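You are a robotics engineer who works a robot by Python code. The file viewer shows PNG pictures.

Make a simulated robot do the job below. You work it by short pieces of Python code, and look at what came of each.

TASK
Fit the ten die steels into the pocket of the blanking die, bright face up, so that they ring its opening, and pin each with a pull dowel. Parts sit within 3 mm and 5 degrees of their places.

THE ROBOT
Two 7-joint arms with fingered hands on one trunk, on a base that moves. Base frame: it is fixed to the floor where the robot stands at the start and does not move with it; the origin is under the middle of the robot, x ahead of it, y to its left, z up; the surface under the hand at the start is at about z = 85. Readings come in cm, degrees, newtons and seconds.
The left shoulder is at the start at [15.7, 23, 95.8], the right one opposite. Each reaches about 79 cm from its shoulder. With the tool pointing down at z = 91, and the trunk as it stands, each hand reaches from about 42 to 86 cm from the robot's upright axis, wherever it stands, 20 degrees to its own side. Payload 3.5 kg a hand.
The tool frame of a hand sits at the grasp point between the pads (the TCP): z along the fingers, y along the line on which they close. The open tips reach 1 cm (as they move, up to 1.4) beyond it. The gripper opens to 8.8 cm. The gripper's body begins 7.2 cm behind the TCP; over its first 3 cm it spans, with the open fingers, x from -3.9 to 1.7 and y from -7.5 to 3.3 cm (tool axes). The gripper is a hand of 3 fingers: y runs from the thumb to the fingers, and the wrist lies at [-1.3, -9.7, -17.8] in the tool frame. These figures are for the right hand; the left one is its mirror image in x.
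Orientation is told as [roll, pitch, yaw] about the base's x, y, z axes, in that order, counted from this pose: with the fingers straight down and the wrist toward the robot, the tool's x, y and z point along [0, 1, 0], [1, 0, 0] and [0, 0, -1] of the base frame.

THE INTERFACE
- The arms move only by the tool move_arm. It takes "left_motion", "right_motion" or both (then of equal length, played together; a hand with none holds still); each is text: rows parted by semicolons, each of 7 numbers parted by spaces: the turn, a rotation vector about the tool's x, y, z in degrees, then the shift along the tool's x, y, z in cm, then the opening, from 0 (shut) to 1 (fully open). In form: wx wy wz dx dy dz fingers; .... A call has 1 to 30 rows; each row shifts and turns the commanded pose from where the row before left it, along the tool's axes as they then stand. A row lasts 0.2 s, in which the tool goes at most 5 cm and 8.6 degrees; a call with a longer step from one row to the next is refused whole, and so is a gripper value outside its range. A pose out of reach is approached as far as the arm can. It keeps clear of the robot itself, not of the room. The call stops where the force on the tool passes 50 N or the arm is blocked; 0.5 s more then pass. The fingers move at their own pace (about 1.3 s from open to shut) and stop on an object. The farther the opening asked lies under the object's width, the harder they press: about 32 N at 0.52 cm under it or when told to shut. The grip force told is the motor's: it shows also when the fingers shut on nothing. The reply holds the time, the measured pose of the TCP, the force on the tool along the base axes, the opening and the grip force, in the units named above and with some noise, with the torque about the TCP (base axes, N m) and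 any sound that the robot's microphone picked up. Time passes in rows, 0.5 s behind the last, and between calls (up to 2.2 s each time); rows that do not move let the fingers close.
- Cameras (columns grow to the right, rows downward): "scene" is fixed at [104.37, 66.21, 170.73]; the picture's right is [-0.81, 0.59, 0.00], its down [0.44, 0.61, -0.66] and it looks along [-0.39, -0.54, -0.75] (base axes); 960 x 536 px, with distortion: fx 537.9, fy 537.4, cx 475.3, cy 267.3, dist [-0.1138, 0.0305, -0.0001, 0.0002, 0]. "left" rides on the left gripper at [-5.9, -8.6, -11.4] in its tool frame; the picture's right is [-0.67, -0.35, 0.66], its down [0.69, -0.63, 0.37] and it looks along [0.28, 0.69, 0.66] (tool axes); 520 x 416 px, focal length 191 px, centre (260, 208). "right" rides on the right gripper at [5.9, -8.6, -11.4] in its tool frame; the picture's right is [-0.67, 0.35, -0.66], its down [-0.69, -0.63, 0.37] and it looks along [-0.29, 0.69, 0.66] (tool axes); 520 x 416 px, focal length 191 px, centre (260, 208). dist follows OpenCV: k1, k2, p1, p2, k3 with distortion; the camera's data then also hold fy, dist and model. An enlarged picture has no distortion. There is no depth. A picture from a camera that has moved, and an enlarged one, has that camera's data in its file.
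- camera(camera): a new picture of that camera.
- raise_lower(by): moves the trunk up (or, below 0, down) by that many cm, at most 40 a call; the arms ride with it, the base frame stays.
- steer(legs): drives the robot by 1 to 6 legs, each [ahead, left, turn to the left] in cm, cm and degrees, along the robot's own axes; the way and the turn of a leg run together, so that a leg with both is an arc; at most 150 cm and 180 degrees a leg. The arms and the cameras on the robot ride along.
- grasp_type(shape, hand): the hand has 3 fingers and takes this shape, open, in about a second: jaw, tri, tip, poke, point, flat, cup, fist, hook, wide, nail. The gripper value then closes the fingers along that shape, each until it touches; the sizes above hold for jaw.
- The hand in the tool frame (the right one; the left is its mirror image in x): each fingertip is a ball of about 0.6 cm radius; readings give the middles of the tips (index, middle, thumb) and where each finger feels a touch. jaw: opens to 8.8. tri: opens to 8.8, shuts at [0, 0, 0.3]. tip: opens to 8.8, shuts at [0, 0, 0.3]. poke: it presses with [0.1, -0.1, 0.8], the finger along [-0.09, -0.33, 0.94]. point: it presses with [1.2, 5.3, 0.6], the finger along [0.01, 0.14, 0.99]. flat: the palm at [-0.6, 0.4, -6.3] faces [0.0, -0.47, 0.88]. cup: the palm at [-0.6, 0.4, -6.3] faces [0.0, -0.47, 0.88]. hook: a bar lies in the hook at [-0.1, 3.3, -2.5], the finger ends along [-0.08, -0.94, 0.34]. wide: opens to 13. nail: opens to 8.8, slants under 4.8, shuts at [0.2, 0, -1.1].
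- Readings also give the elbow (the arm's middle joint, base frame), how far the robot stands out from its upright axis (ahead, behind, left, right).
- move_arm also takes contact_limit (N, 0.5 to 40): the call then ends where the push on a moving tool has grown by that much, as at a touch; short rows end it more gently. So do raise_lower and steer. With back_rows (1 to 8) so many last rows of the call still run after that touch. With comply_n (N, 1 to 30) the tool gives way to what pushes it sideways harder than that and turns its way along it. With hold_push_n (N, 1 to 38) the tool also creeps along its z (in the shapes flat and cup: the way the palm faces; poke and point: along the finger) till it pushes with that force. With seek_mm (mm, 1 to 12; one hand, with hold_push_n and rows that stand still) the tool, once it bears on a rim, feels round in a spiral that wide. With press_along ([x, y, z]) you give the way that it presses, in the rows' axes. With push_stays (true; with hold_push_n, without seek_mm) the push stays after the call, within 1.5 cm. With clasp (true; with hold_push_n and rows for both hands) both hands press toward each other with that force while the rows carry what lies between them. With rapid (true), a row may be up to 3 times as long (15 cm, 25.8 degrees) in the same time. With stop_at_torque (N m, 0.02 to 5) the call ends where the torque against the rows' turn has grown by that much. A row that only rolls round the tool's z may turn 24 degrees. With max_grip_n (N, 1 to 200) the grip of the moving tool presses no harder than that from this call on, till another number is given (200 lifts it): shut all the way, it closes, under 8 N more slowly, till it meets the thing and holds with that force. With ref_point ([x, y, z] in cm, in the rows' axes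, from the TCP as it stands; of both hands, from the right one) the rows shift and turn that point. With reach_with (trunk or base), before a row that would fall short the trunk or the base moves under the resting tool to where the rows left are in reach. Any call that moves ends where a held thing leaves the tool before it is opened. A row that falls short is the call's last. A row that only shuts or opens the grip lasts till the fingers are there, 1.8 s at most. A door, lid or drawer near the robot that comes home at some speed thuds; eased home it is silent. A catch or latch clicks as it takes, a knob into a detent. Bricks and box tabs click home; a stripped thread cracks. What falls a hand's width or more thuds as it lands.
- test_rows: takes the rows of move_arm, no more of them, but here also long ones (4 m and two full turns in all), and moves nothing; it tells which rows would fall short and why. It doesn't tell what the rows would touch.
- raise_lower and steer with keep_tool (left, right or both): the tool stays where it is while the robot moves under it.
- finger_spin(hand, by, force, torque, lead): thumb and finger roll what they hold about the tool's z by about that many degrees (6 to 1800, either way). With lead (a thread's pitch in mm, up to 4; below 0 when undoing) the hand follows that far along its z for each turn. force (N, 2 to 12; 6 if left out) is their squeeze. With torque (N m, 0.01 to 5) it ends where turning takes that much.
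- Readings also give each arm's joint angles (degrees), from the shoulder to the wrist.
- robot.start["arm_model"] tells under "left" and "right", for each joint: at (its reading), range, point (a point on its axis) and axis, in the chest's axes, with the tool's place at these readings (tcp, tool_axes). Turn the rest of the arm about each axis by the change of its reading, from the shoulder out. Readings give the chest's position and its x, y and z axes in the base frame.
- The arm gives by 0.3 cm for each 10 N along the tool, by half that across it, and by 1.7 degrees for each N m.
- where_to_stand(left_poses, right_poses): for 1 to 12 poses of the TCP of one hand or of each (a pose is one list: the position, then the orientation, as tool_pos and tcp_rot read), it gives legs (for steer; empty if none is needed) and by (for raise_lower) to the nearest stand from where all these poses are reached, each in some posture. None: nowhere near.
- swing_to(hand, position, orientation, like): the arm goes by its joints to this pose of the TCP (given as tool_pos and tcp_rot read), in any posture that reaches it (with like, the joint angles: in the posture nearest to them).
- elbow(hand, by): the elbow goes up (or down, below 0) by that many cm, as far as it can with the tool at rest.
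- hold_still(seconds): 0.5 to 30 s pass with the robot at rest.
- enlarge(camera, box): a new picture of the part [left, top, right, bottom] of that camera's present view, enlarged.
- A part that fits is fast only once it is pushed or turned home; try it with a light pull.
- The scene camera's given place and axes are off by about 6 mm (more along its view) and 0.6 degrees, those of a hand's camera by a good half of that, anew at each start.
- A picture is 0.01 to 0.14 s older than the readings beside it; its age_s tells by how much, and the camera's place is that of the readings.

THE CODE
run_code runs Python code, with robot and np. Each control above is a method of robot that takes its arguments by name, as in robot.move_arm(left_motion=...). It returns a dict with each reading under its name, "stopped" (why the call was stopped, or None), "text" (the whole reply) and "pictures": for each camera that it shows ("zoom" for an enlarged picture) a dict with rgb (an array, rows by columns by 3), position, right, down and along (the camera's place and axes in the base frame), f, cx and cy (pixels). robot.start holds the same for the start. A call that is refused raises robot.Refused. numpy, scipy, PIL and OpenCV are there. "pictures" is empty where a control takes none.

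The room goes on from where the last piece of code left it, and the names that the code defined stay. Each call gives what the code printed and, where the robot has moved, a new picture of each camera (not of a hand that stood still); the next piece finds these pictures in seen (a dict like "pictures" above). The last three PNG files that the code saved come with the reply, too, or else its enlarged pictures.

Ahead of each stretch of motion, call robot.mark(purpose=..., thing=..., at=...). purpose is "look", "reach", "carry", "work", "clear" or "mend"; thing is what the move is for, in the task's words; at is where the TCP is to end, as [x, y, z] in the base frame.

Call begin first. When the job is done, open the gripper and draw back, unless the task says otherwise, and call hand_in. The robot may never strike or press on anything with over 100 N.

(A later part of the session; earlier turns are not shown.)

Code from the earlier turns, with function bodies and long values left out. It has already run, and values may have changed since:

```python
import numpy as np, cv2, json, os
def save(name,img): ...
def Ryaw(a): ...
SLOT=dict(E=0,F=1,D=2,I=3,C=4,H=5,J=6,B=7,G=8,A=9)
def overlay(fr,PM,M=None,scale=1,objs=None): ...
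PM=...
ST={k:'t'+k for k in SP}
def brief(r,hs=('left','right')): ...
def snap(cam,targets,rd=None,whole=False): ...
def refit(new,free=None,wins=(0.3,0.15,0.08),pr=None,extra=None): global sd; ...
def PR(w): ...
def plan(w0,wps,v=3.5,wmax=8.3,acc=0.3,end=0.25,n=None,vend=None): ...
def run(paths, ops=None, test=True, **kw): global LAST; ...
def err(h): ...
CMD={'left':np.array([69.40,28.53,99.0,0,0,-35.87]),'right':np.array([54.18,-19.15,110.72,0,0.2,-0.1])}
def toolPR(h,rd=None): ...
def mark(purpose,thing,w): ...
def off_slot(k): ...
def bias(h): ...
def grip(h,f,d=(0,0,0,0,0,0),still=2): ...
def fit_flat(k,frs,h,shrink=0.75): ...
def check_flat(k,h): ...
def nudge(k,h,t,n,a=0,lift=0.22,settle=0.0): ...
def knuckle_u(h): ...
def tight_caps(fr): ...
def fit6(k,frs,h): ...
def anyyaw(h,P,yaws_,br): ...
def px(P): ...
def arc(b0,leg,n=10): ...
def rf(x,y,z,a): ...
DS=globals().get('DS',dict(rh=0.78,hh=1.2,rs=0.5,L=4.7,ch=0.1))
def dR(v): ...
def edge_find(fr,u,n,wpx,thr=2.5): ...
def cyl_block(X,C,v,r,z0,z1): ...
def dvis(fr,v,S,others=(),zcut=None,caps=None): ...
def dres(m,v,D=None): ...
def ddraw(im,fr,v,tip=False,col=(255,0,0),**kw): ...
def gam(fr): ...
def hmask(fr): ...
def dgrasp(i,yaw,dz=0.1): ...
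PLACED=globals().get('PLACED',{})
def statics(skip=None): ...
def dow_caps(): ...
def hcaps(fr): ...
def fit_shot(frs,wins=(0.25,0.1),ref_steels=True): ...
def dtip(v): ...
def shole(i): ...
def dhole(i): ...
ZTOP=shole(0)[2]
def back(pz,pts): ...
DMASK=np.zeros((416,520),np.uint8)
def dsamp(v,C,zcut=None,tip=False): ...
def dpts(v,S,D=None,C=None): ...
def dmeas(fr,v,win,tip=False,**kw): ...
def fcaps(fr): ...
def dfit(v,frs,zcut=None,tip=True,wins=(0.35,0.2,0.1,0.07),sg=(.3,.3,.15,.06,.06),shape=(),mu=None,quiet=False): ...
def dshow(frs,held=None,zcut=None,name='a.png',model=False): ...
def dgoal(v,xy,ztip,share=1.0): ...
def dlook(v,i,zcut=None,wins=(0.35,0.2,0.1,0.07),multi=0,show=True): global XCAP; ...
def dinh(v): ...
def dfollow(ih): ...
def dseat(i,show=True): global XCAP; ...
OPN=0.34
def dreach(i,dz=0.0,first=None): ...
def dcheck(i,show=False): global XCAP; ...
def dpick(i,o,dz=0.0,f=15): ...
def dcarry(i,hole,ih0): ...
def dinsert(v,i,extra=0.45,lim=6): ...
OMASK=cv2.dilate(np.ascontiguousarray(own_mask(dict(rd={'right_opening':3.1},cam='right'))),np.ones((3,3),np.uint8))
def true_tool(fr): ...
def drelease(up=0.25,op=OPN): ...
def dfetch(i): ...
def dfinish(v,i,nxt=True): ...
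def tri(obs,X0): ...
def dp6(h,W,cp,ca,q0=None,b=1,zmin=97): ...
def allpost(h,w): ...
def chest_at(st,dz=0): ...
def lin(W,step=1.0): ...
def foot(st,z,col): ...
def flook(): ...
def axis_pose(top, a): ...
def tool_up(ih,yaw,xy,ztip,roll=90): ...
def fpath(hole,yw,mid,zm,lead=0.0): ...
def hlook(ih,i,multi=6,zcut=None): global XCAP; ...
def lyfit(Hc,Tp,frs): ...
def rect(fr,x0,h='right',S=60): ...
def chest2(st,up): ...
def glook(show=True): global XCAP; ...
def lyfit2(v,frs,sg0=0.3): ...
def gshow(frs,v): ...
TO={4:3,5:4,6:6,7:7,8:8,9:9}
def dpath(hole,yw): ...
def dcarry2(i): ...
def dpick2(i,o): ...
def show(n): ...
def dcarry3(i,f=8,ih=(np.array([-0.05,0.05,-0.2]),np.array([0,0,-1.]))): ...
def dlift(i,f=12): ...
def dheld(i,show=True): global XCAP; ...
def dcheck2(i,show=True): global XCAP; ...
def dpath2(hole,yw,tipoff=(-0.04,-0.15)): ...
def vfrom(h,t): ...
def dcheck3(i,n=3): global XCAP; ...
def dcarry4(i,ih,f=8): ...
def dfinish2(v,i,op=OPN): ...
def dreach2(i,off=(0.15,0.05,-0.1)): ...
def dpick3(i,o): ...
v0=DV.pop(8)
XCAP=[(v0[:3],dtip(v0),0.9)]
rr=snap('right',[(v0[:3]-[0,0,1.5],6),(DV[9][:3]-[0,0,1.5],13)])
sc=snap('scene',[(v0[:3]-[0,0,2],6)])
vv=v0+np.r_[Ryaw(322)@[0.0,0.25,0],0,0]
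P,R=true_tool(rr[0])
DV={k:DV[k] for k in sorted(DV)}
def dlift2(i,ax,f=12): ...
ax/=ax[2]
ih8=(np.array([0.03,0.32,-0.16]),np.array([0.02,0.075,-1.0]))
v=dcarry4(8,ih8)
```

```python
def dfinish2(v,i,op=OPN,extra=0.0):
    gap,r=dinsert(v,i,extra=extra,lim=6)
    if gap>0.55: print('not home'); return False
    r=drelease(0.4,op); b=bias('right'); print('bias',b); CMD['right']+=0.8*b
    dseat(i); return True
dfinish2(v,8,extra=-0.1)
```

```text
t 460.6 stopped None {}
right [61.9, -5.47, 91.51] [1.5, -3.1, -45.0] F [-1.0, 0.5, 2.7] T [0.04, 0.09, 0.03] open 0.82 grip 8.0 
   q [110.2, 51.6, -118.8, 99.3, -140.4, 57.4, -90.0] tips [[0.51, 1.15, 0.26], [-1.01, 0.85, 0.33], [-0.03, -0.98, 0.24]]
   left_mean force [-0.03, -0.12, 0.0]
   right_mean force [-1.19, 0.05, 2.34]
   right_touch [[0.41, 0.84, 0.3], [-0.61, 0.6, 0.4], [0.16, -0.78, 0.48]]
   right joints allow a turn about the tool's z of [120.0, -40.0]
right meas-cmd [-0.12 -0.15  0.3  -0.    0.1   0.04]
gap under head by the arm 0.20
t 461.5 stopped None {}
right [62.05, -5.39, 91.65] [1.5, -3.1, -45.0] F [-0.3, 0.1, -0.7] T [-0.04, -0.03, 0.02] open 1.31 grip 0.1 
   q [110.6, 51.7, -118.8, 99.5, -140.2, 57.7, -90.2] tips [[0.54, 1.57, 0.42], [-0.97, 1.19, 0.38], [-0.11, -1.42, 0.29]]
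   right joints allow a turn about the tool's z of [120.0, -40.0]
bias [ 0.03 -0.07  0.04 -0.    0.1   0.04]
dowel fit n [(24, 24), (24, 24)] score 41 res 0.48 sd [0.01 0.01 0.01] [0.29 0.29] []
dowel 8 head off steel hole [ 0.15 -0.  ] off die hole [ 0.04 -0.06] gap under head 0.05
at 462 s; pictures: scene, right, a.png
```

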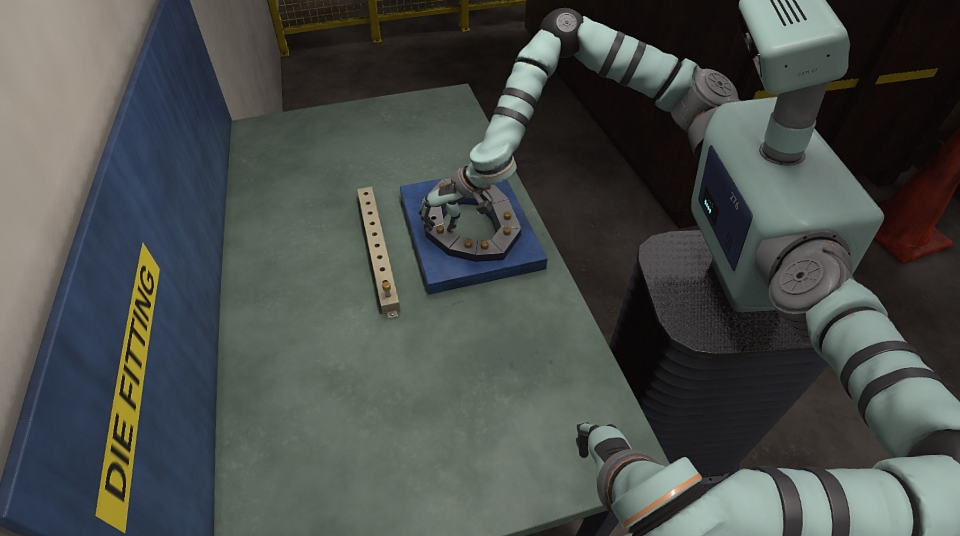

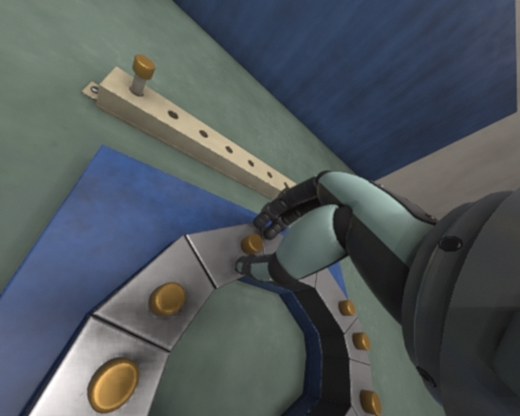

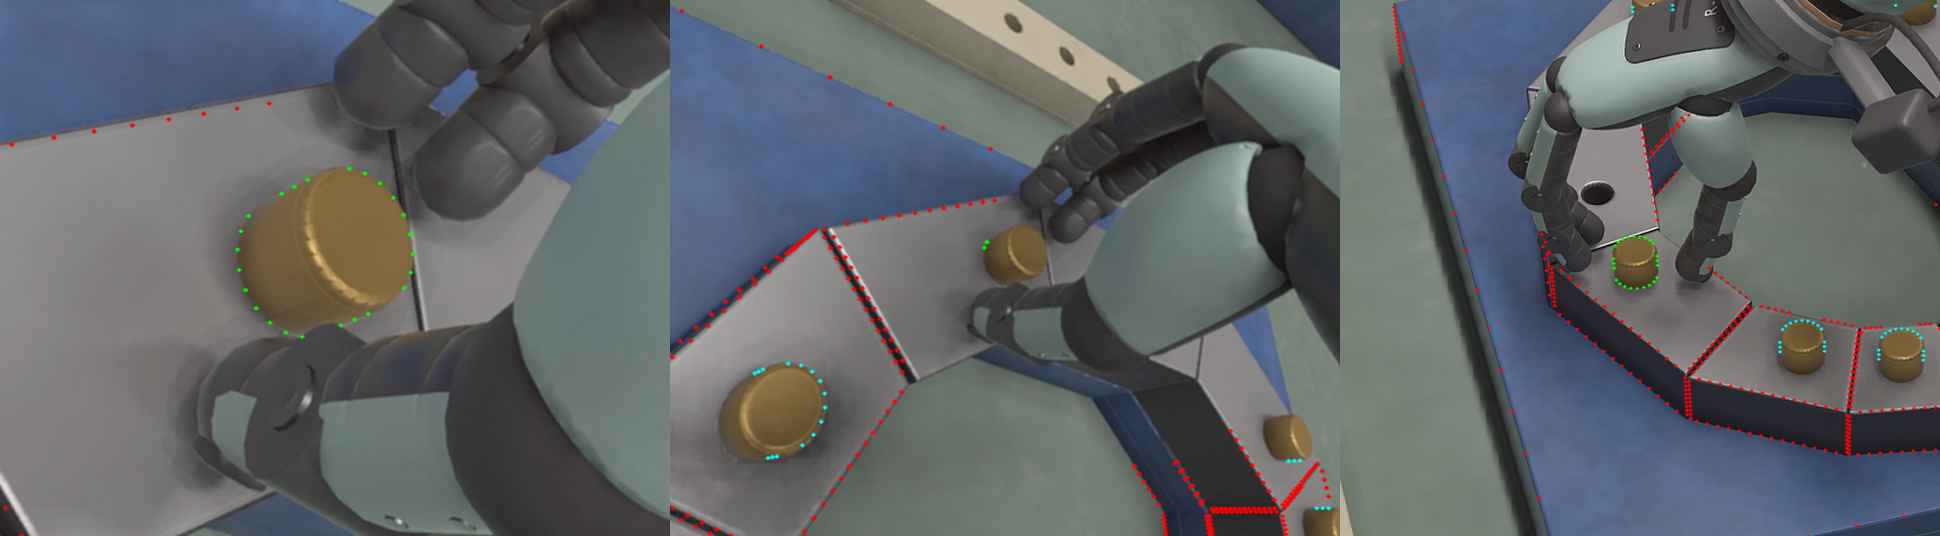

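```python
HOFF=np.array([-0.03,-0.05,0]); DZ=0.24
r=dreach2(9,off=(0.03,0.0,0.0))
```

```text
t 465.2 stopped None {}
right [78.93, 1.59, 90.85] [-0.1, -0.1, -29.7] F [0.0, 0.1, -0.8] T [0.0, -0.02, 0.01] open 2.84 grip 0.1 
   q [101.8, 18.5, -107.4, 44.1, -106.5, 50.5, -137.9] tips [[0.58, 2.13, 0.39], [-0.9, 2.04, 0.27], [-0.02, -2.2, 0.35]]
   right joints allow a turn about the tool's z of [30.0, -20.0]
right meas-cmd [-0.22  0.26  0.09 -0.1  -0.1   0.3 ]
at 465 s; pictures: scene, right
```

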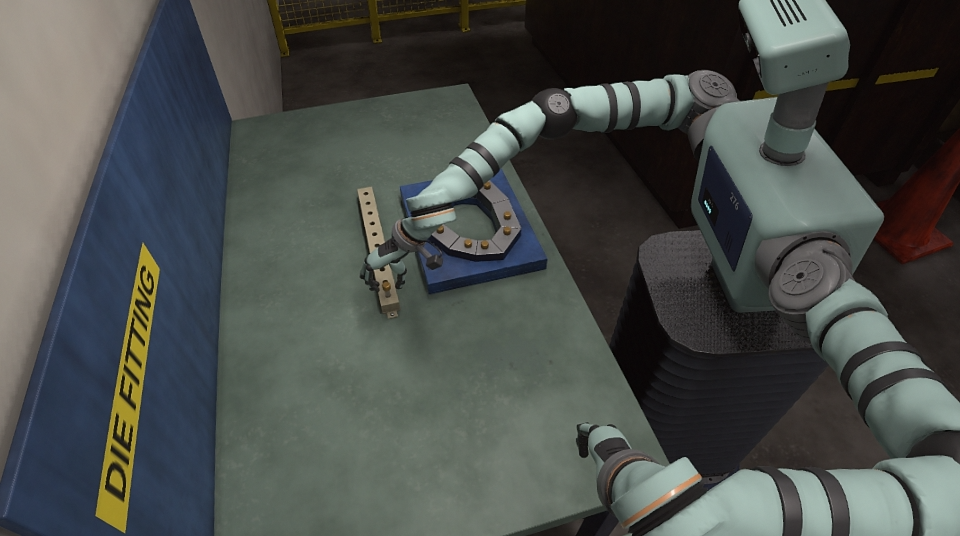

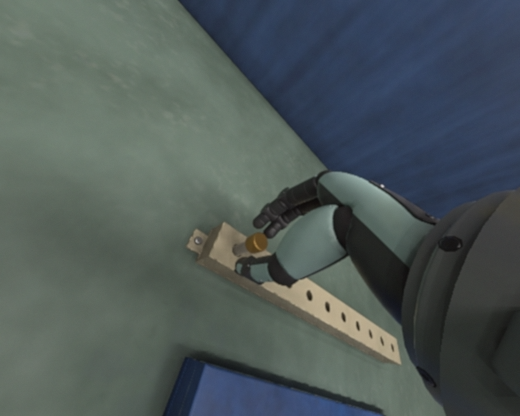

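```python
o3=dcheck3(9,2); P,R=toolPR('right'); print('by the reading',R.T@(DV[9][:3]-P), 'by the command',PR(CMD['right'])[1].T@(DV[9][:3]-CMD['right'][:3]))
rr=snap('right',[(DV[9][:3]-[0,0,1.5],6)]); sc=snap('scene',[(DV[9][:3]-[0,0,2],6)]); rr[0]['dmask']=OMASK; fit_shot(rr); dshow([rr[0],sc[0]])
```

```text
shot (74, 0.6044241053263798) head in tool [-0.17  0.19 -0.2 ] P [78.99  1.56 90.8 ]
shot (74, 0.5992078512839376) head in tool [-0.17  0.19 -0.2 ] P [78.99  1.56 90.8 ]
by the reading [-0.16  0.25 -0.15] by the command [-0.04 -0.08 -0.24]
at 465 s; pictures: a.png
```

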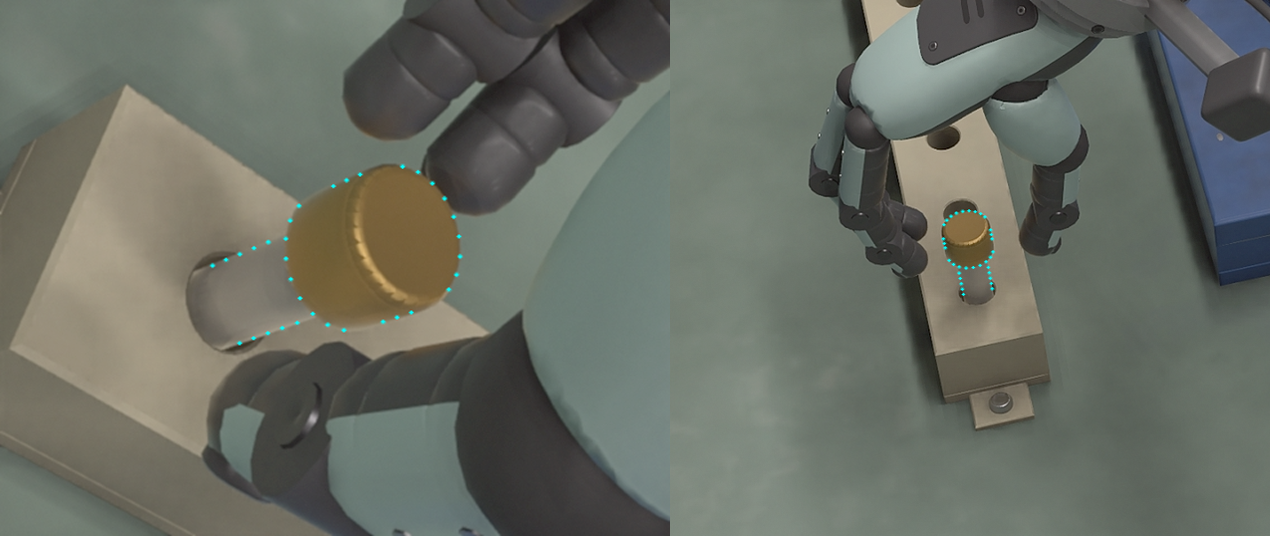

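```python
tg=HOFF+[0,0,-DZ]; o=tg+0.85*(np.array([-0.17,0.2,-0.19])-tg)
d=np.r_[Ryaw(CMD['right'][5])@(o-tg),0,0,0]; print(d)
mark('reach','pull dowel',CMD['right']+d)
r=grip('right',12,d); brief(r,['right']); t=r['right_fingertips']
ok=r['right_opening']>0.4 and all(x is not None for x in r['right_touch']) and -0.5<t[1][1]-t[0][1]<0.15; print('even',ok)
def dingrip(i):
    global XCAP
    v0=DV.pop(i); XCAP=[(v0[:3],dtip(v0),0.9)]
    rr=snap('right',[(v0[:3]-[0,0,1.5],6)]); sc=snap('scene',[(v0[:3]-[0,0,2],6)])
    for fr in rr: fr['dmask']=DMASK; fr['mask']=cv2.dilate(DMASK,np.ones((7,7),np.uint8))
    P,R=toolPR('right'); vv=v0.copy(); vv[:2]=(P+R@[0,0.15,-0.2])[:2]
    v=dfit(vv,[rr[0],sc[0]],zcut=87.4,tip=False,sg=(.3,.3,.05,.06,.06))
    print('head in tool',R.T@(v[:3]-P),'tip',R.T@(dtip(v)-P),'tilt',np.degrees(v[3:]),v[:3],dtip(v))
    dshow([rr[0],sc[0]],v,zcut=87.4); DV[i]=v0; return v
v=dingrip(9)
```

```text
[ 0.12 -0.21 -0.04  0.    0.    0.  ]
t 467.0 stopped None {}
right [79.08, 1.39, 90.8] [-0.1, -0.1, -29.8] F [0.2, 1.0, 0.3] T [0.02, -0.02, 0.01] open 0.77 grip 8.1 
   q [101.4, 18.0, -107.1, 42.5, -105.9, 50.5, -139.4] tips [[0.49, 1.04, 0.41], [-0.83, 0.9, 0.35], [-0.06, -1.23, 0.29]]
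   left_mean force [0.09, 0.05, -0.07]
   right_mean force [0.17, 0.31, 0.34]
   right_touch [[0.28, 0.63, 0.31], [-0.58, 0.61, 0.35], [-0.06, -0.84, 0.33]]
   right joints allow a turn about the tool's z of [20.0, -20.0]
even True
dowel fit n [(12, 15), (31, 34)] score 34 res 0.43 sd [0.02 0.04 0.05] [0.85 0.35] []
head in tool [-0.08  0.12 -0.26] tip [-0.05 -0.01  5.46] tilt [0.71 0.92] [79.14  1.26 91.06] [79.05  1.33 85.34]
at 467 s; pictures: scene, right, a.png
```

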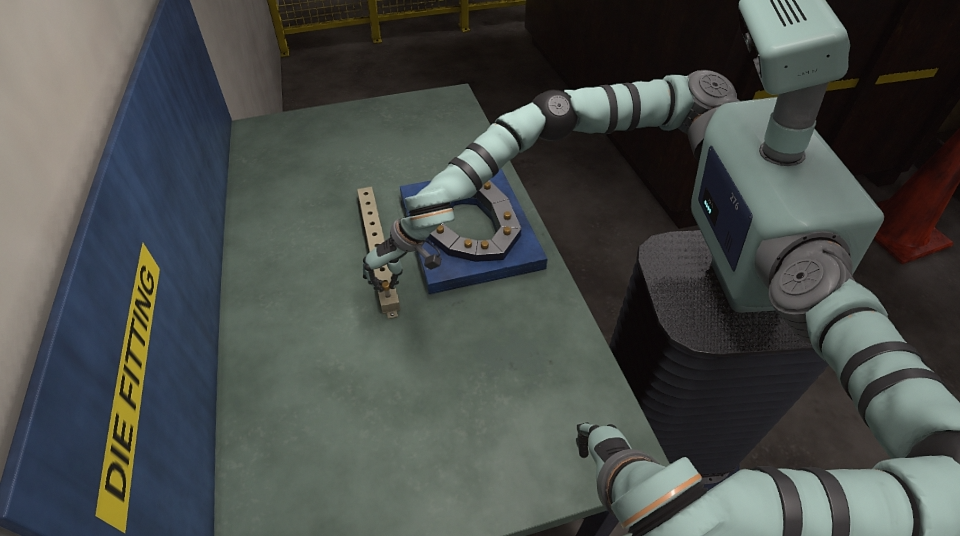

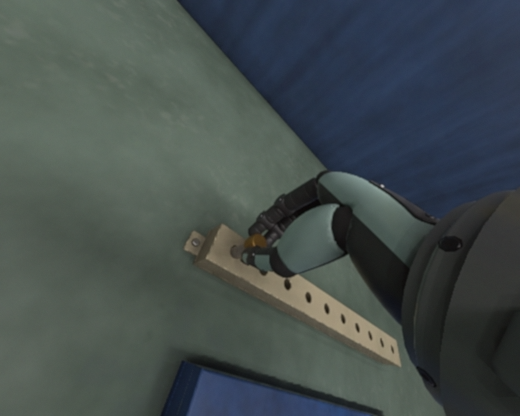

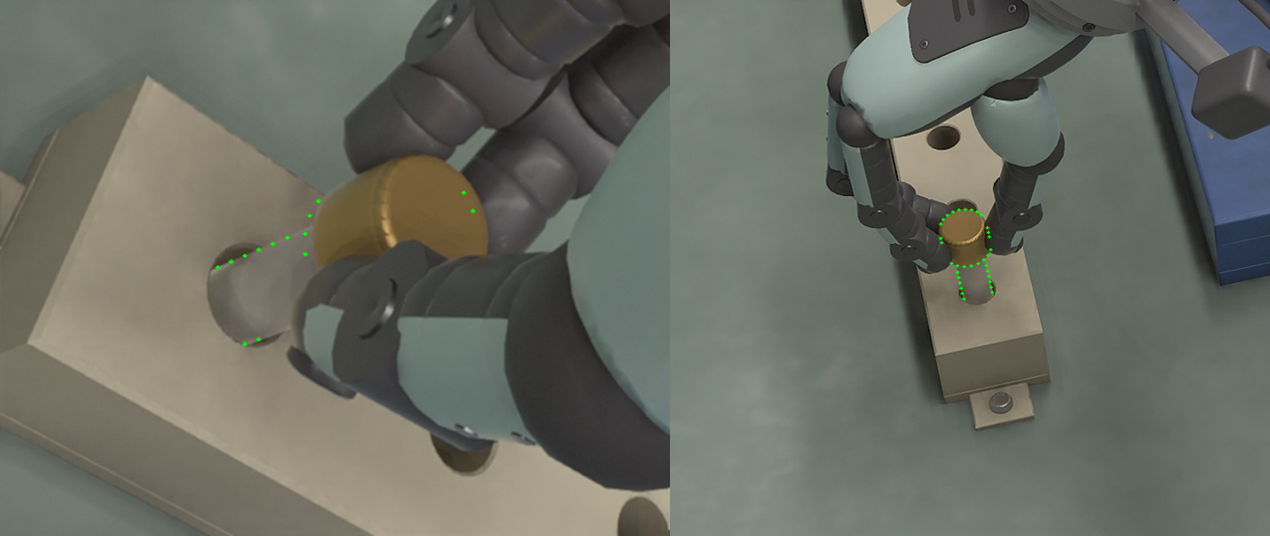

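```python
r=dlift2(9,np.array([0.012,-0.01,1.0])); DV.pop(9); v=dheld(9)
```

```text
t 468.4 stopped None {}
right [79.17, 1.08, 93.77] [-0.1, -0.1, -29.8] F [-0.3, 0.2, -0.3] T [0.01, 0.03, -0.02] open 0.69 grip 8.4 
   q [104.3, 19.7, -106.4, 44.0, -104.6, 53.0, -141.5] tips [[0.63, 0.85, 0.41], [-1.01, 0.9, 0.22], [-0.06, -1.23, 0.29]]
   right_touch [[0.29, 0.69, 0.36], [-0.72, 0.6, 0.16], [-0.07, -0.82, 0.28]]
   right joints allow a turn about the tool's z of [30.0, -20.0]
[56, 55, 55, 55, 26]
in hand head [-0.16 -0.02 -0.09] tip [-0.37 -0.26  5.62] tilt [-0.72  3.01]
at 468 s; pictures: scene, right, a.png
```

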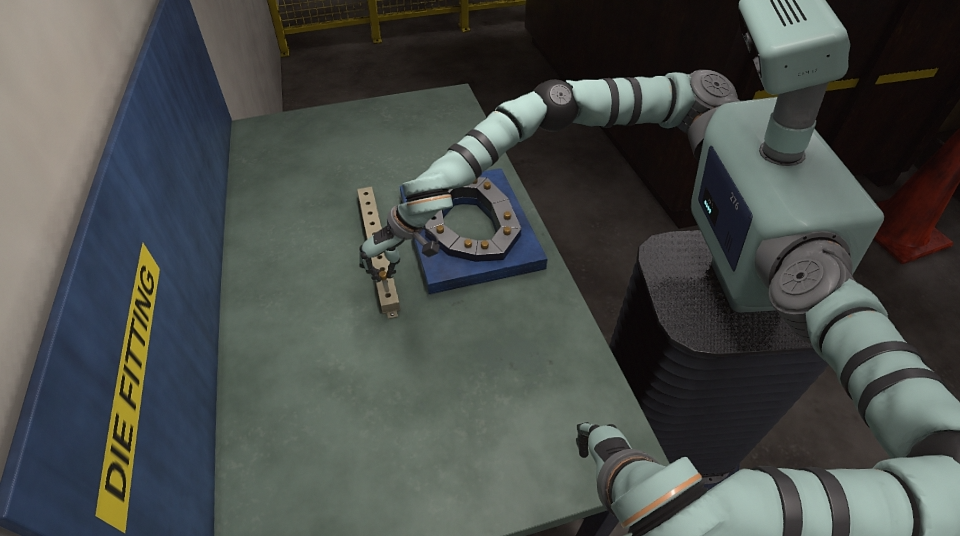

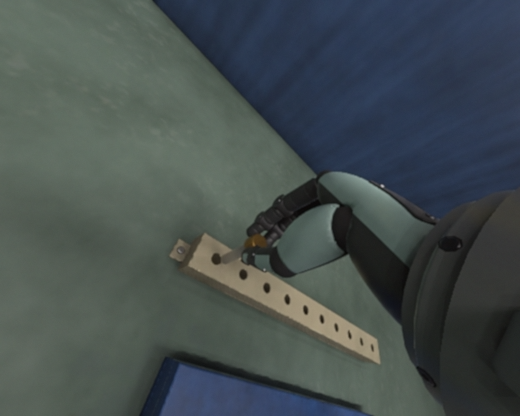

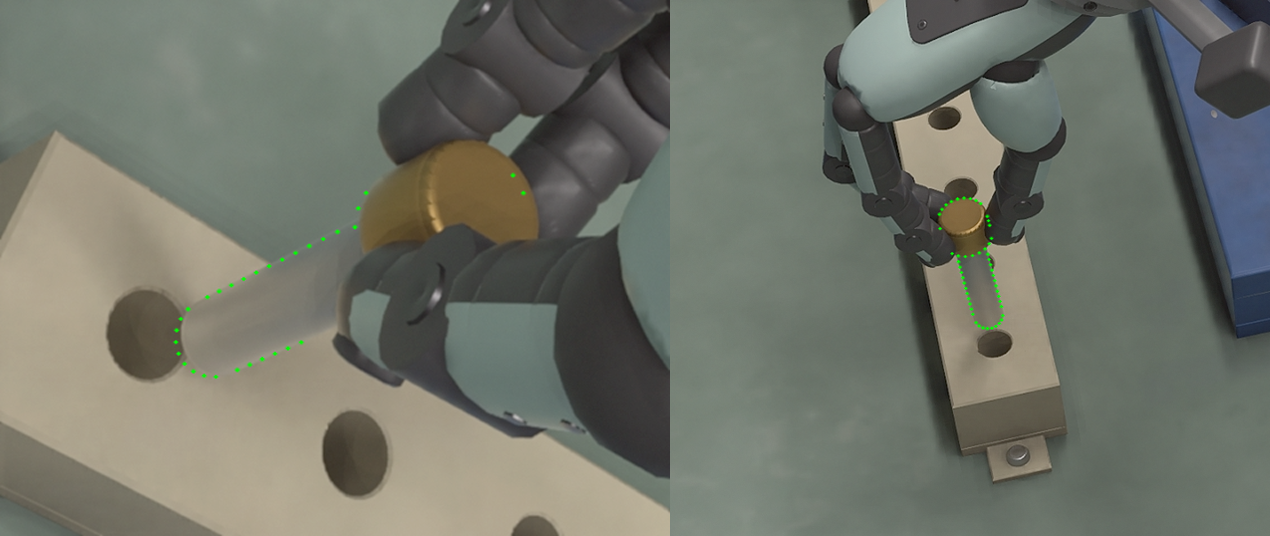

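```python
ih9=(np.array([-0.22,0.02,-0.12]),np.array([0.03,0.04,-1.0])); v=dcarry4(9,ih9,f=7)
```

```text
t 472.2 stopped None {}
right [61.16, -9.71, 97.07] [0.1, -0.1, -44.9] F [-0.2, -0.9, -0.4] T [-0.03, 0.01, 0.02] open 0.7 grip 4.7 
   q [115.0, 58.2, -117.6, 95.4, -124.8, 56.2, -109.2] tips [[0.63, 0.85, 0.41], [-0.87, 0.92, 0.3], [-0.07, -1.19, 0.36]]
   right_touch [[0.33, 0.57, 0.38], [-0.58, 0.59, 0.3], [-0.03, -0.81, 0.3]]
   right joints allow a turn about the tool's z of [110.0, -40.0]
right meas-cmd [-0.26  0.04 -0.03  0.1  -0.1   0.1 ]
[74, 74, 74, 74, 74]
dowel fit n [(33, 34), (53, 55)] score 74 res 0.32 sd [0.01 0.01 0.01] [0.13 0.13] []
shot (654, 0.6461470663302431) tool true-meas [-0.01 -0.05  0.02] in hand: head [-0.11  0.02 -0.17] tip [-0.23 -0.32  5.54]
tilt [1.49 3.08] tip off steel hole [-0.12  0.18  1.27] off die hole [-0.18  0.21] head off [0.19 0.03] gap under head 5.83
by earlier in-hand [-0.15  0.05  1.2 ]
at 472 s; pictures: scene, right, a.png
```

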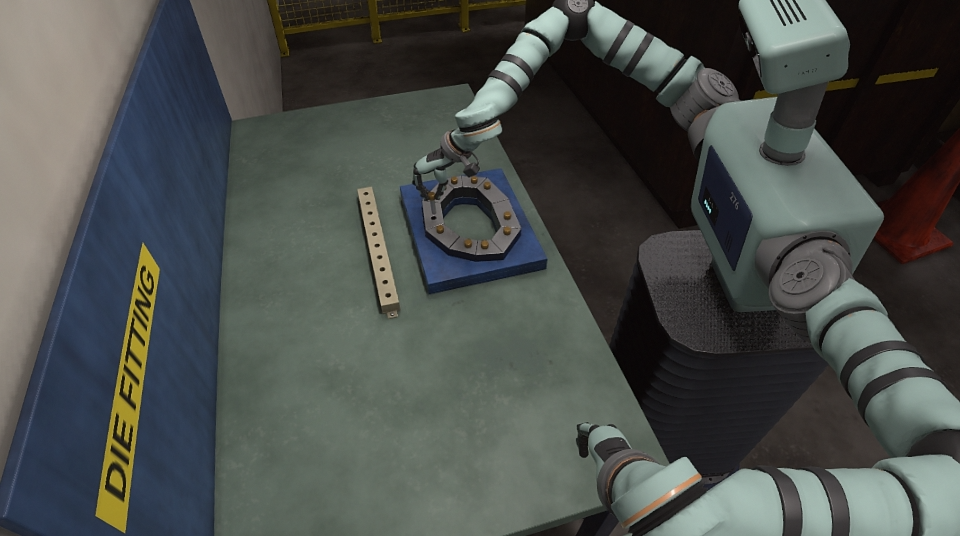

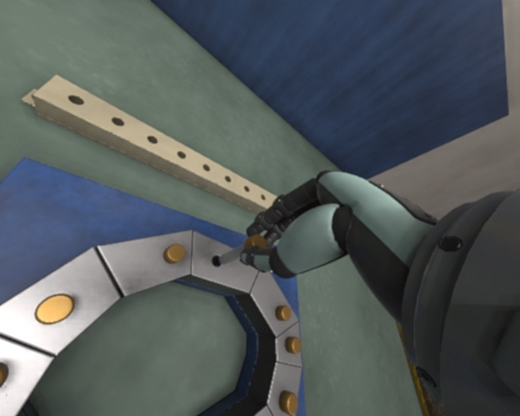

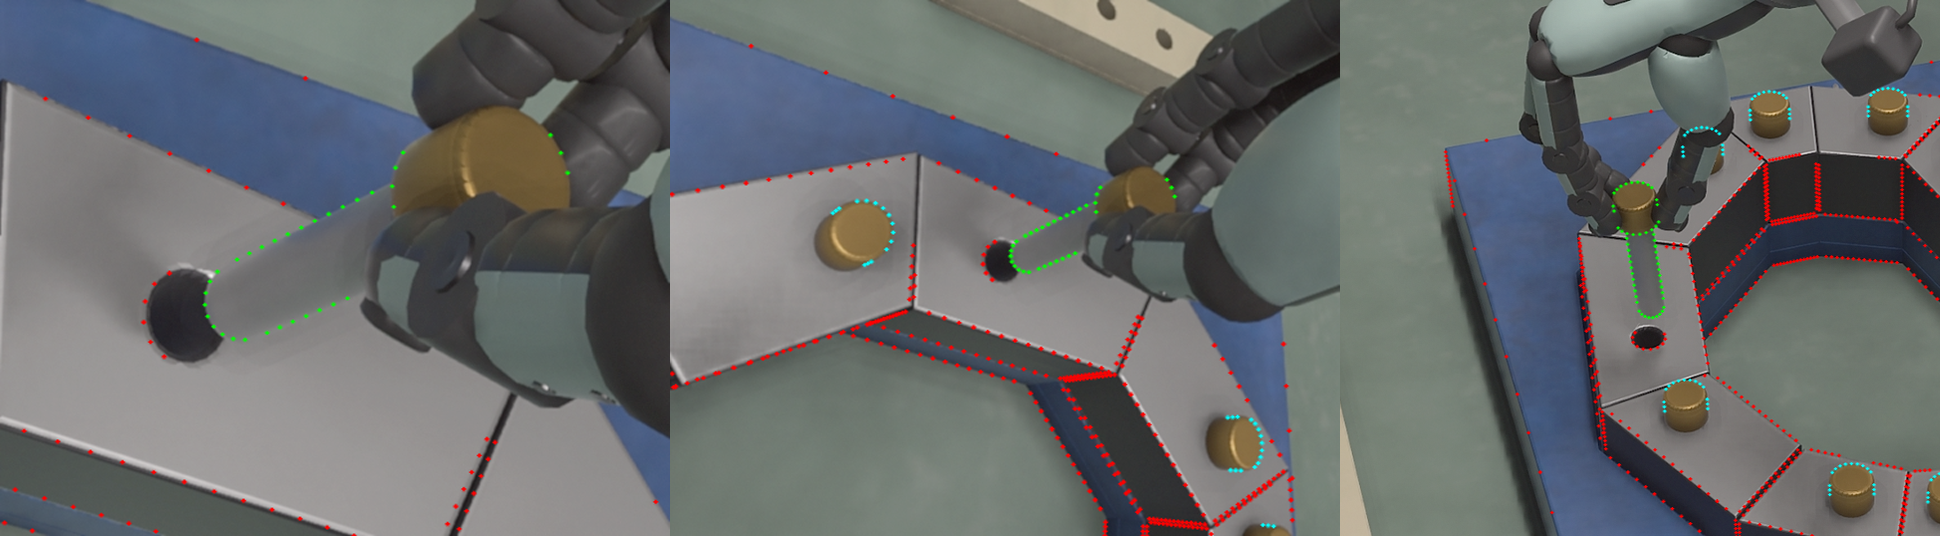

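```python
dfinish2(v,9,extra=-0.05)
```

```text
t 476.3 stopped None {}
right [61.17, -9.79, 91.47] [1.4, -3.3, -44.9] F [-2.0, 0.4, -0.8] T [0.05, 0.04, 0.0] open 0.7 grip 5.6 
   q [107.6, 56.3, -117.6, 96.0, -138.7, 53.3, -96.0] tips [[0.59, 0.84, 0.32], [-0.87, 0.92, 0.3], [-0.05, -1.3, 0.35]]
   left_mean force [-0.12, 0.09, 0.44]
   right_mean force [-1.92, 0.42, -0.09]
   right_touch [[0.34, 0.52, 0.29], [-0.72, 0.45, 0.33], [0.07, -0.95, 0.34]]
   right joints allow a turn about the tool's z of [110.0, -30.0]
right meas-cmd [-0.13  0.03  0.08  0.27 -0.07  0.13]
gap under head by the arm 0.17
t 477.2 stopped None {}
right [61.21, -9.89, 91.84] [1.4, -3.3, -44.9] F [-0.5, -0.1, -0.3] T [0.0, 0.0, -0.03] open 1.5 grip 0.2 
   q [107.9, 56.4, -117.6, 96.0, -138.3, 53.3, -96.4] tips [[0.66, 1.38, 0.4], [-1.0, 1.42, 0.3], [0.03, -1.76, 0.3]]
   right joints allow a turn about the tool's z of [110.0, -30.0]
bias [-0.09 -0.07  0.05  0.27 -0.07  0.13]
dowel fit n [(20, 24), (24, 24)] score 40 res 0.29 sd [0.01 0.01 0.01] [0.29 0.28] []
dowel 9 head off steel hole [ 0.03 -0.12] off die hole [-0.03 -0.09] gap under head 0.03
at 477 s; pictures: scene, right, a.png
```

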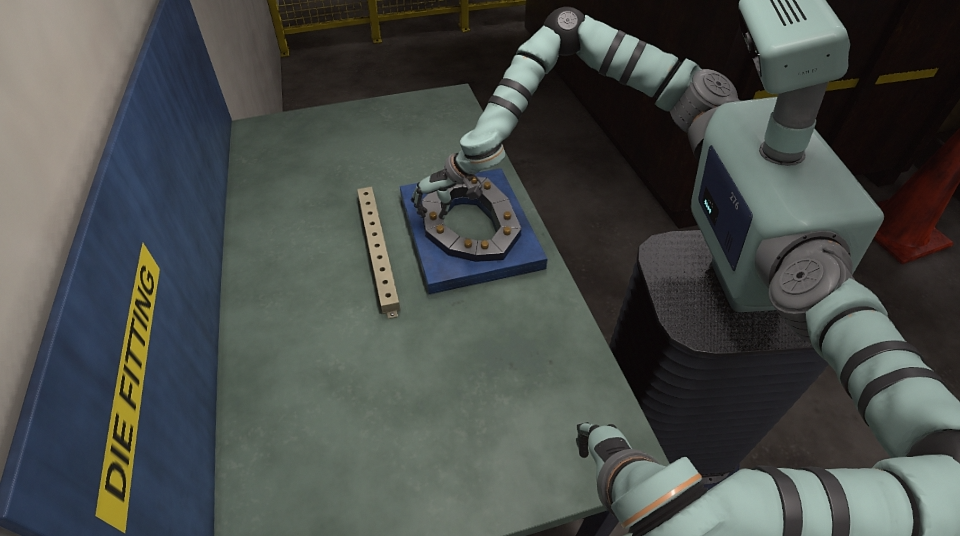

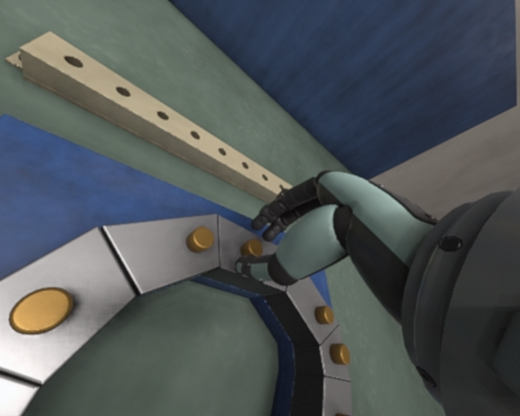

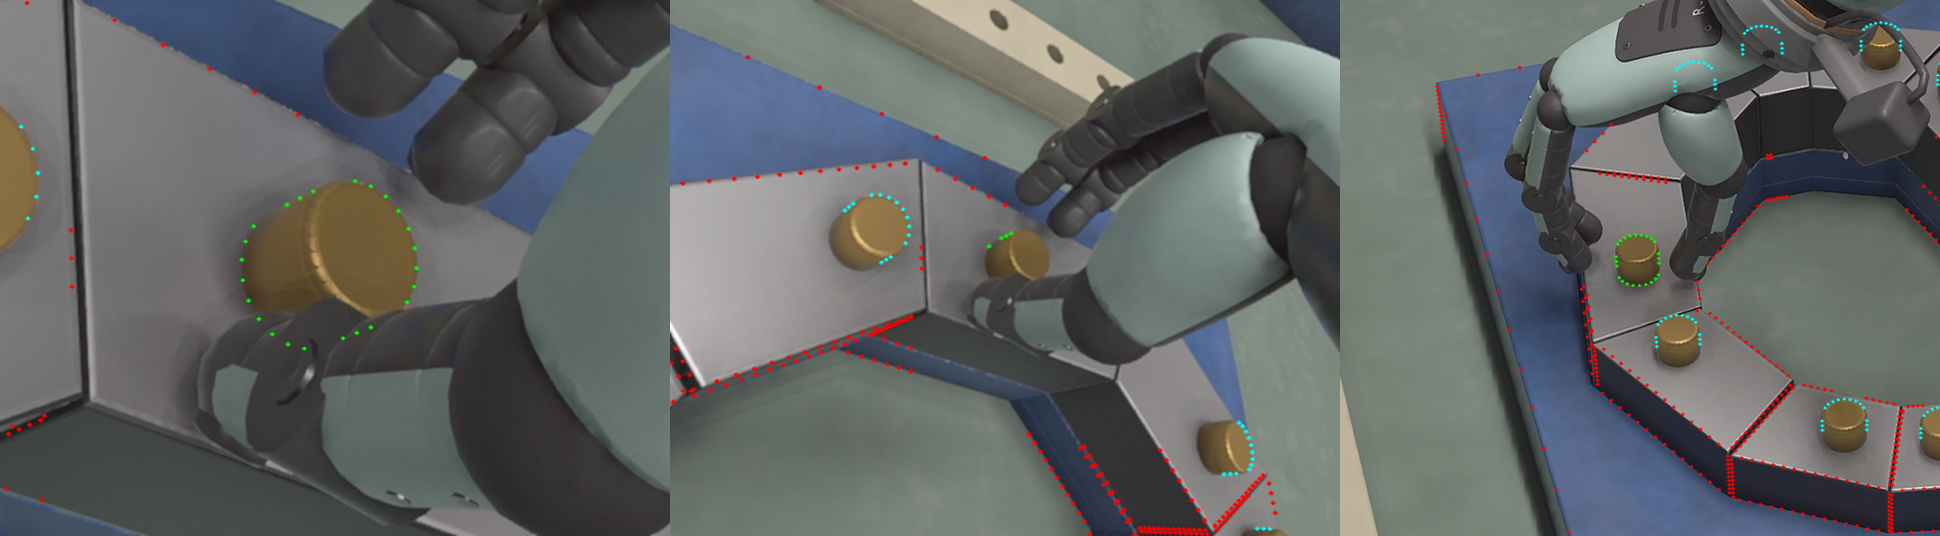

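```python
c=CMD['right'].copy()
g=np.r_[56,-13,110,0,0,312.]
p=plan(c,[np.r_[c[:2],c[2]+2.5,c[3:]],np.r_[c[0]-1,c[1]-0.6,c[2]+8,0,0,314.],g],v=3.0,wmax=6,acc=0.3,end=0.25); print(len(p))
mark('clear','pull dowel',g)
r=run({'right':np.vstack([p,p[-1:]])},{'right':[OPN]*3+[1.0]},max_grip_n=200); brief(r); err('right')
```

```text
11
t 479.8 stopped None {}
left [78.66, 55.46, 107.74] [0.4, -0.5, -113.0] F [0.2, 0.0, -0.2] T [-0.03, 0.0, -0.02] open 5.05 grip 0.1 
   q [53.2, 107.4, -43.2, 92.4, -66.3, 97.9, 72.3] tips [[-0.52, 3.14, 0.41], [0.84, 3.13, 0.35], [-0.02, -3.18, 0.2]]
right [55.89, -13.07, 110.08] [0.2, -0.3, -47.9] F [0.2, 0.1, -0.6] T [-0.01, 0.01, -0.02] open 8.76 grip 0.0 
   q [131.3, 71.6, -119.3, 98.5, -112.0, 66.7, -129.3] tips [[0.54, 4.86, 0.22], [-0.96, 4.91, 0.31], [-0.01, -5.03, 0.16]]
   right joints allow a turn about the tool's z of [120.0, -30.0]
right meas-cmd [-0.11 -0.07  0.08  0.2  -0.3   0.1 ]
at 480 s; pictures: scene, right
```

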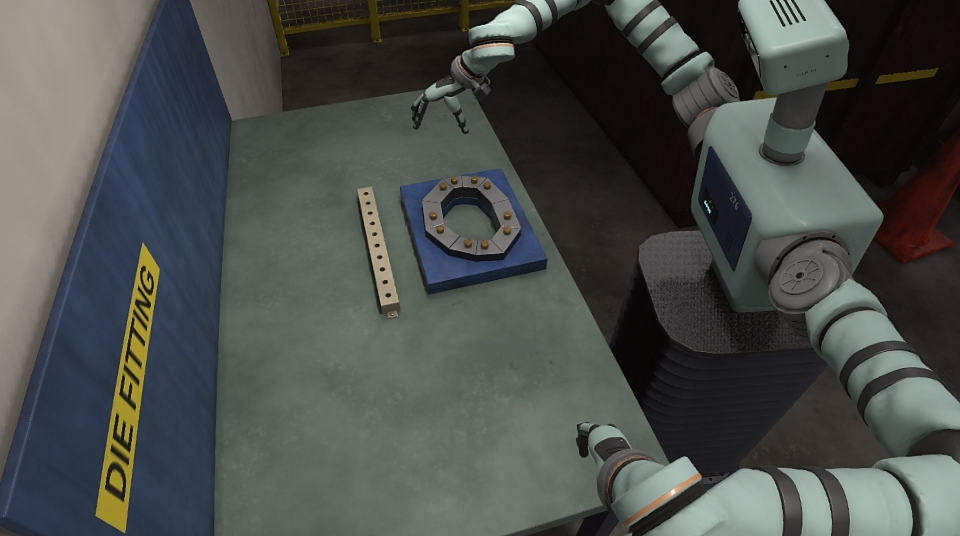

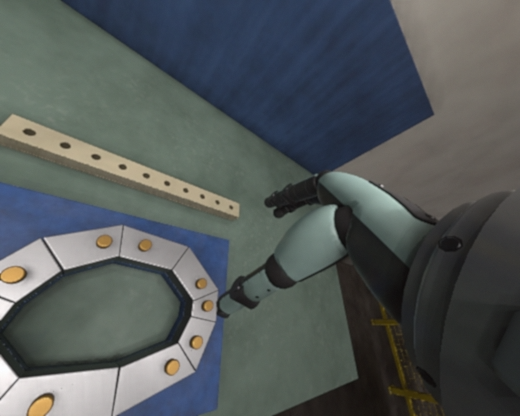

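```python
show('refit'); show('off_slot'); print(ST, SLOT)
XCAP=[]
cen_=np.r_[PM['H'].reshape(-1,2).mean(0),90]
sc=snap('scene',[(cen_,17),(cen_+[0,-6,0],8),(cen_+[0,6,0],8)])
rr=snap('right',[(cen_,30),(cen_+[0,-6,0],16),(cen_+[4,4,0],16),(cen_+[-4,4,0],16)])
save('a.png',gam(sc[0])); save('b.png',gam(rr[0]))
```

```text
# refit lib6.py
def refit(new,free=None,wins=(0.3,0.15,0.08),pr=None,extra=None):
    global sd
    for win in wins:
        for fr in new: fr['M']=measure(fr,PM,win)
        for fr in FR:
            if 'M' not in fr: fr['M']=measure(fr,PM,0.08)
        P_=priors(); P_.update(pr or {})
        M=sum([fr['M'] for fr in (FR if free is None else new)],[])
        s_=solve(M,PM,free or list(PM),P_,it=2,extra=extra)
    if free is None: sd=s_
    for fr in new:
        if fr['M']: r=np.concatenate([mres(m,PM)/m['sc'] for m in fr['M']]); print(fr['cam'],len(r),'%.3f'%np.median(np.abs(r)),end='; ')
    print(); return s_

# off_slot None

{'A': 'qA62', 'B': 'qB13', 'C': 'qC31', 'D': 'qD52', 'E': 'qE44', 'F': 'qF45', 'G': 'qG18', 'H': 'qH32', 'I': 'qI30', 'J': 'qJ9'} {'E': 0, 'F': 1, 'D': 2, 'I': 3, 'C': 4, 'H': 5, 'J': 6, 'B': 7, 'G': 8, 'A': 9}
at 480 s; pictures: a.png, b.png
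```

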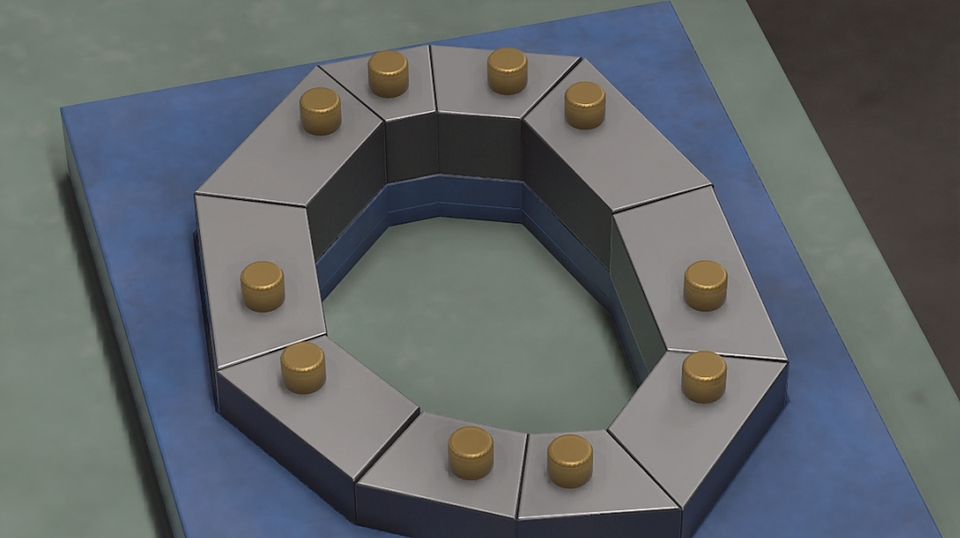

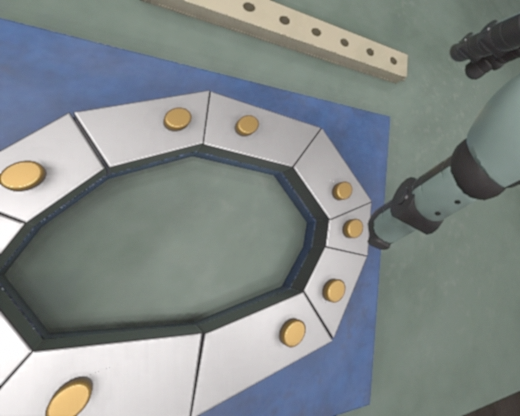

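```python
for fr in rr: fr['dmask']=None
print(fit_shot(rr))
ns='n%d'%rr[0]['shot']
s_=refit(sc+rr,free=[ST[k] for k in ST]+[ns],wins=(0.2,0.1,0.07))
for k in sorted(ST,key=lambda k:SLOT[k]):
    print(k,SLOT[k],off_slot(k),PM[ST[k]])
for i in range(10):
    v0=PLACED.pop(i); XCAP=[]
    v=dfit(np.r_[shole(i)[:2],ZTOP+DS['hh']+0.02,0,0],sc+rr,zcut=ZTOP-0.3,tip=False,wins=(0.2,0.1,0.07),sg=(.1,.1,.3,.005,.005),quiet=True)[0]
    PLACED[i]=v; print('dowel',i,'off steel hole',v[:2]-shole(i)[:2],'off die hole',v[:2]-dhole(i)[:2],'gap %.2f'%(v[2]-DS['hh']-ZTOP))
save('a.png',overlay(sc[0],PM)); save('b.png',gam(sc[1])); save('c.png',gam(sc[2]))
```

```text
(1698, 0.6381190040826326)
scene 628 0.010; scene 504 0.011; scene 596 0.010; right 401 0.023; right 284 0.010; right 363 0.010; right 420 0.014; 
E off its place (t,n,z) [0.05 0.04 0.  ] turn [ 0.   0.  -0.2]
E 0 None [ 55.13 -16.42  -2.71]
F off its place (t,n,z) [ 0.03 -0.01  0.  ] turn [ 0.    0.   -0.73]
F 1 None [ 49.96 -17.3    2.8 ]
D off its place (t,n,z) [-0.05 -0.03  0.  ] turn [0.   0.   0.14]
D 2 None [ 47.08 -15.4    2.39]
I off its place (t,n,z) [-0.01 -0.03  0.  ] turn [ 0.    0.   -0.84]
I 3 None [45.35 -9.4   1.51]
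C off its place (t,n,z) [ 0.06 -0.08  0.  ] turn [0.   0.   1.34]
C 4 None [47.25 -1.92  1.19]
H off its place (t,n,z) [-0.    0.02  0.  ] turn [ 0.    0.   -0.11]
H 5 None [51.77  3.68  0.44]
J off its place (t,n,z) [0.   0.03 0.  ] turn [0.   0.   0.56]
J 6 None [57.01  3.83 -0.53]
B off its place (t,n,z) [-0.05  0.04  0.  ] turn [0.  0.  0.2]
B 7 None [59.96  1.05 -0.92]
G off its place (t,n,z) [ 0.06 -0.01  0.  ] turn [0.   0.   0.76]
G 8 None [61.86 -4.22 -1.44]
A off its place (t,n,z) [ 0.05 -0.03  0.  ] turn [0.   0.   0.02]
A 9 None [ 60.33 -11.08  -2.04]
dowel 0 off steel hole [-0.03  0.  ] off die hole [-0.07 -0.04] gap 0.06
dowel 1 off steel hole [-0.01 -0.01] off die hole [-0.03  0.02] gap 0.05
dowel 2 off steel hole [-0.05 -0.02] off die hole [-0.01 -0.04] gap 0.05
dowel 3 off steel hole [-0.03  0.02] off die hole [-0.03  0.01] gap 0.04
dowel 4 off steel hole [-0.03  0.03] off die hole [0.04 0.07] gap 0.07
dowel 5 off steel hole [0.04 0.04] off die hole [0.03 0.06] gap 0.09
dowel 6 off steel hole [0.05 0.02] off die hole [0.06 0.05] gap 0.08
dowel 7 off steel hole [0.06 0.02] off die hole [0.06 0.08] gap 0.08
dowel 8 off steel hole [0.06 0.02] off die hole [ 0.06 -0.04] gap 0.07
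dowel 9 off steel hole [ 0.06 -0.04] off die hole [-0.02 -0.05] gap 0.06
at 480 s; pictures: a.png, b.png, c.png
```

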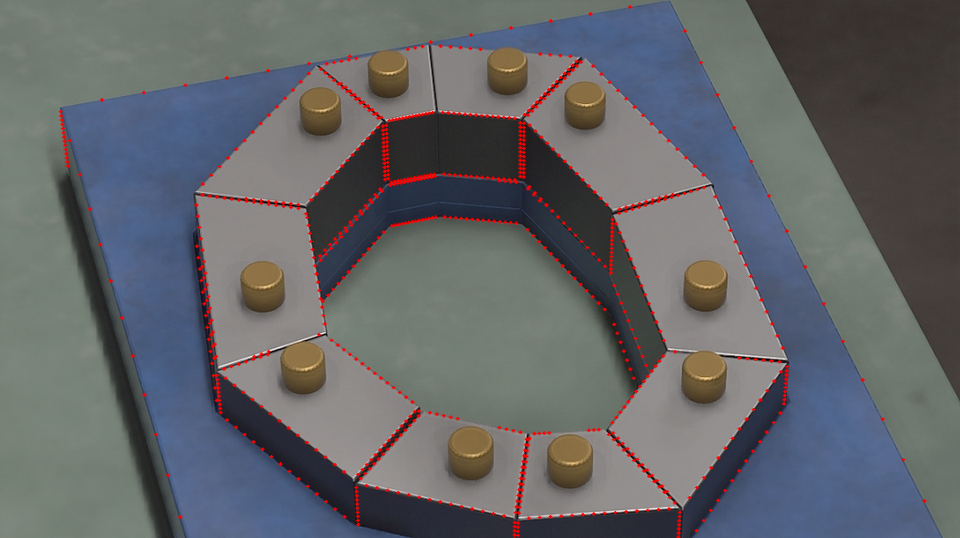

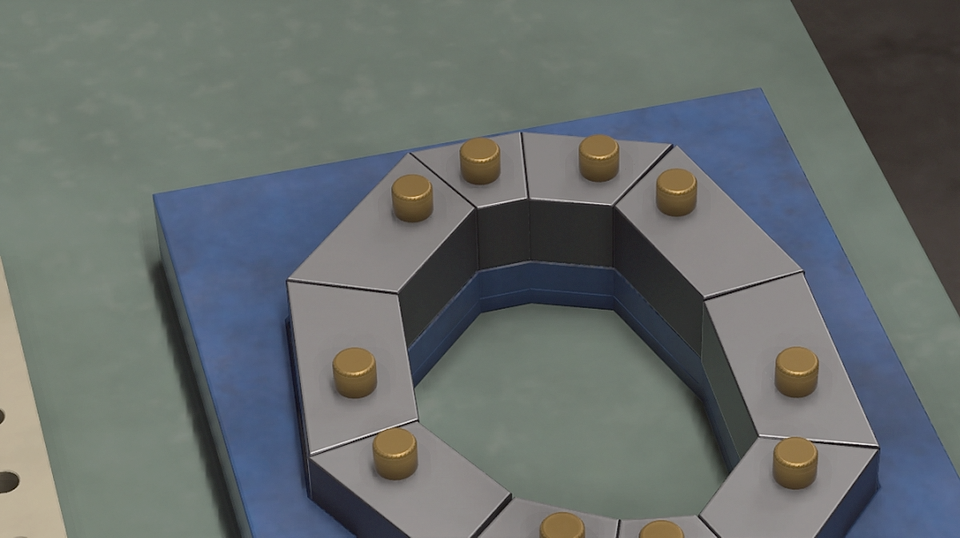

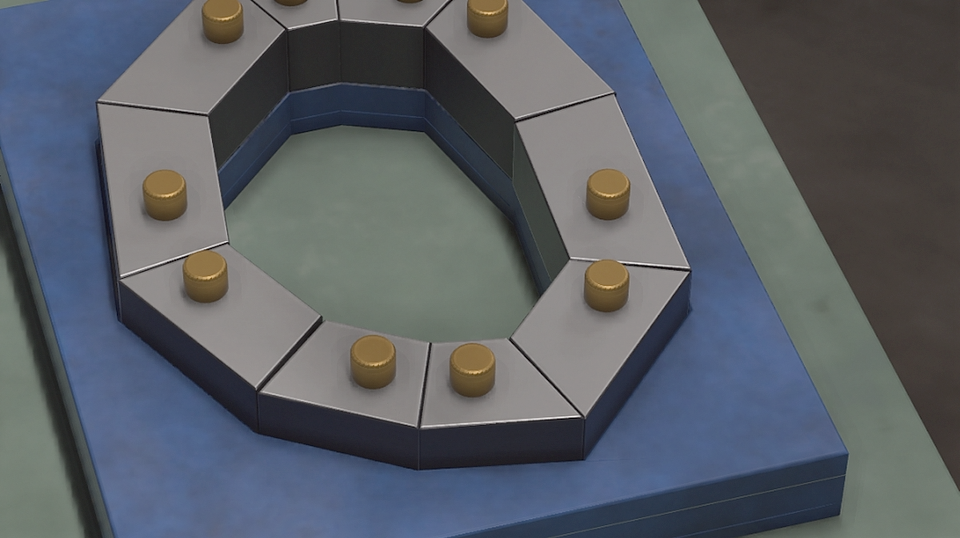

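Request:
hand_in()

```text
Handed in.
```

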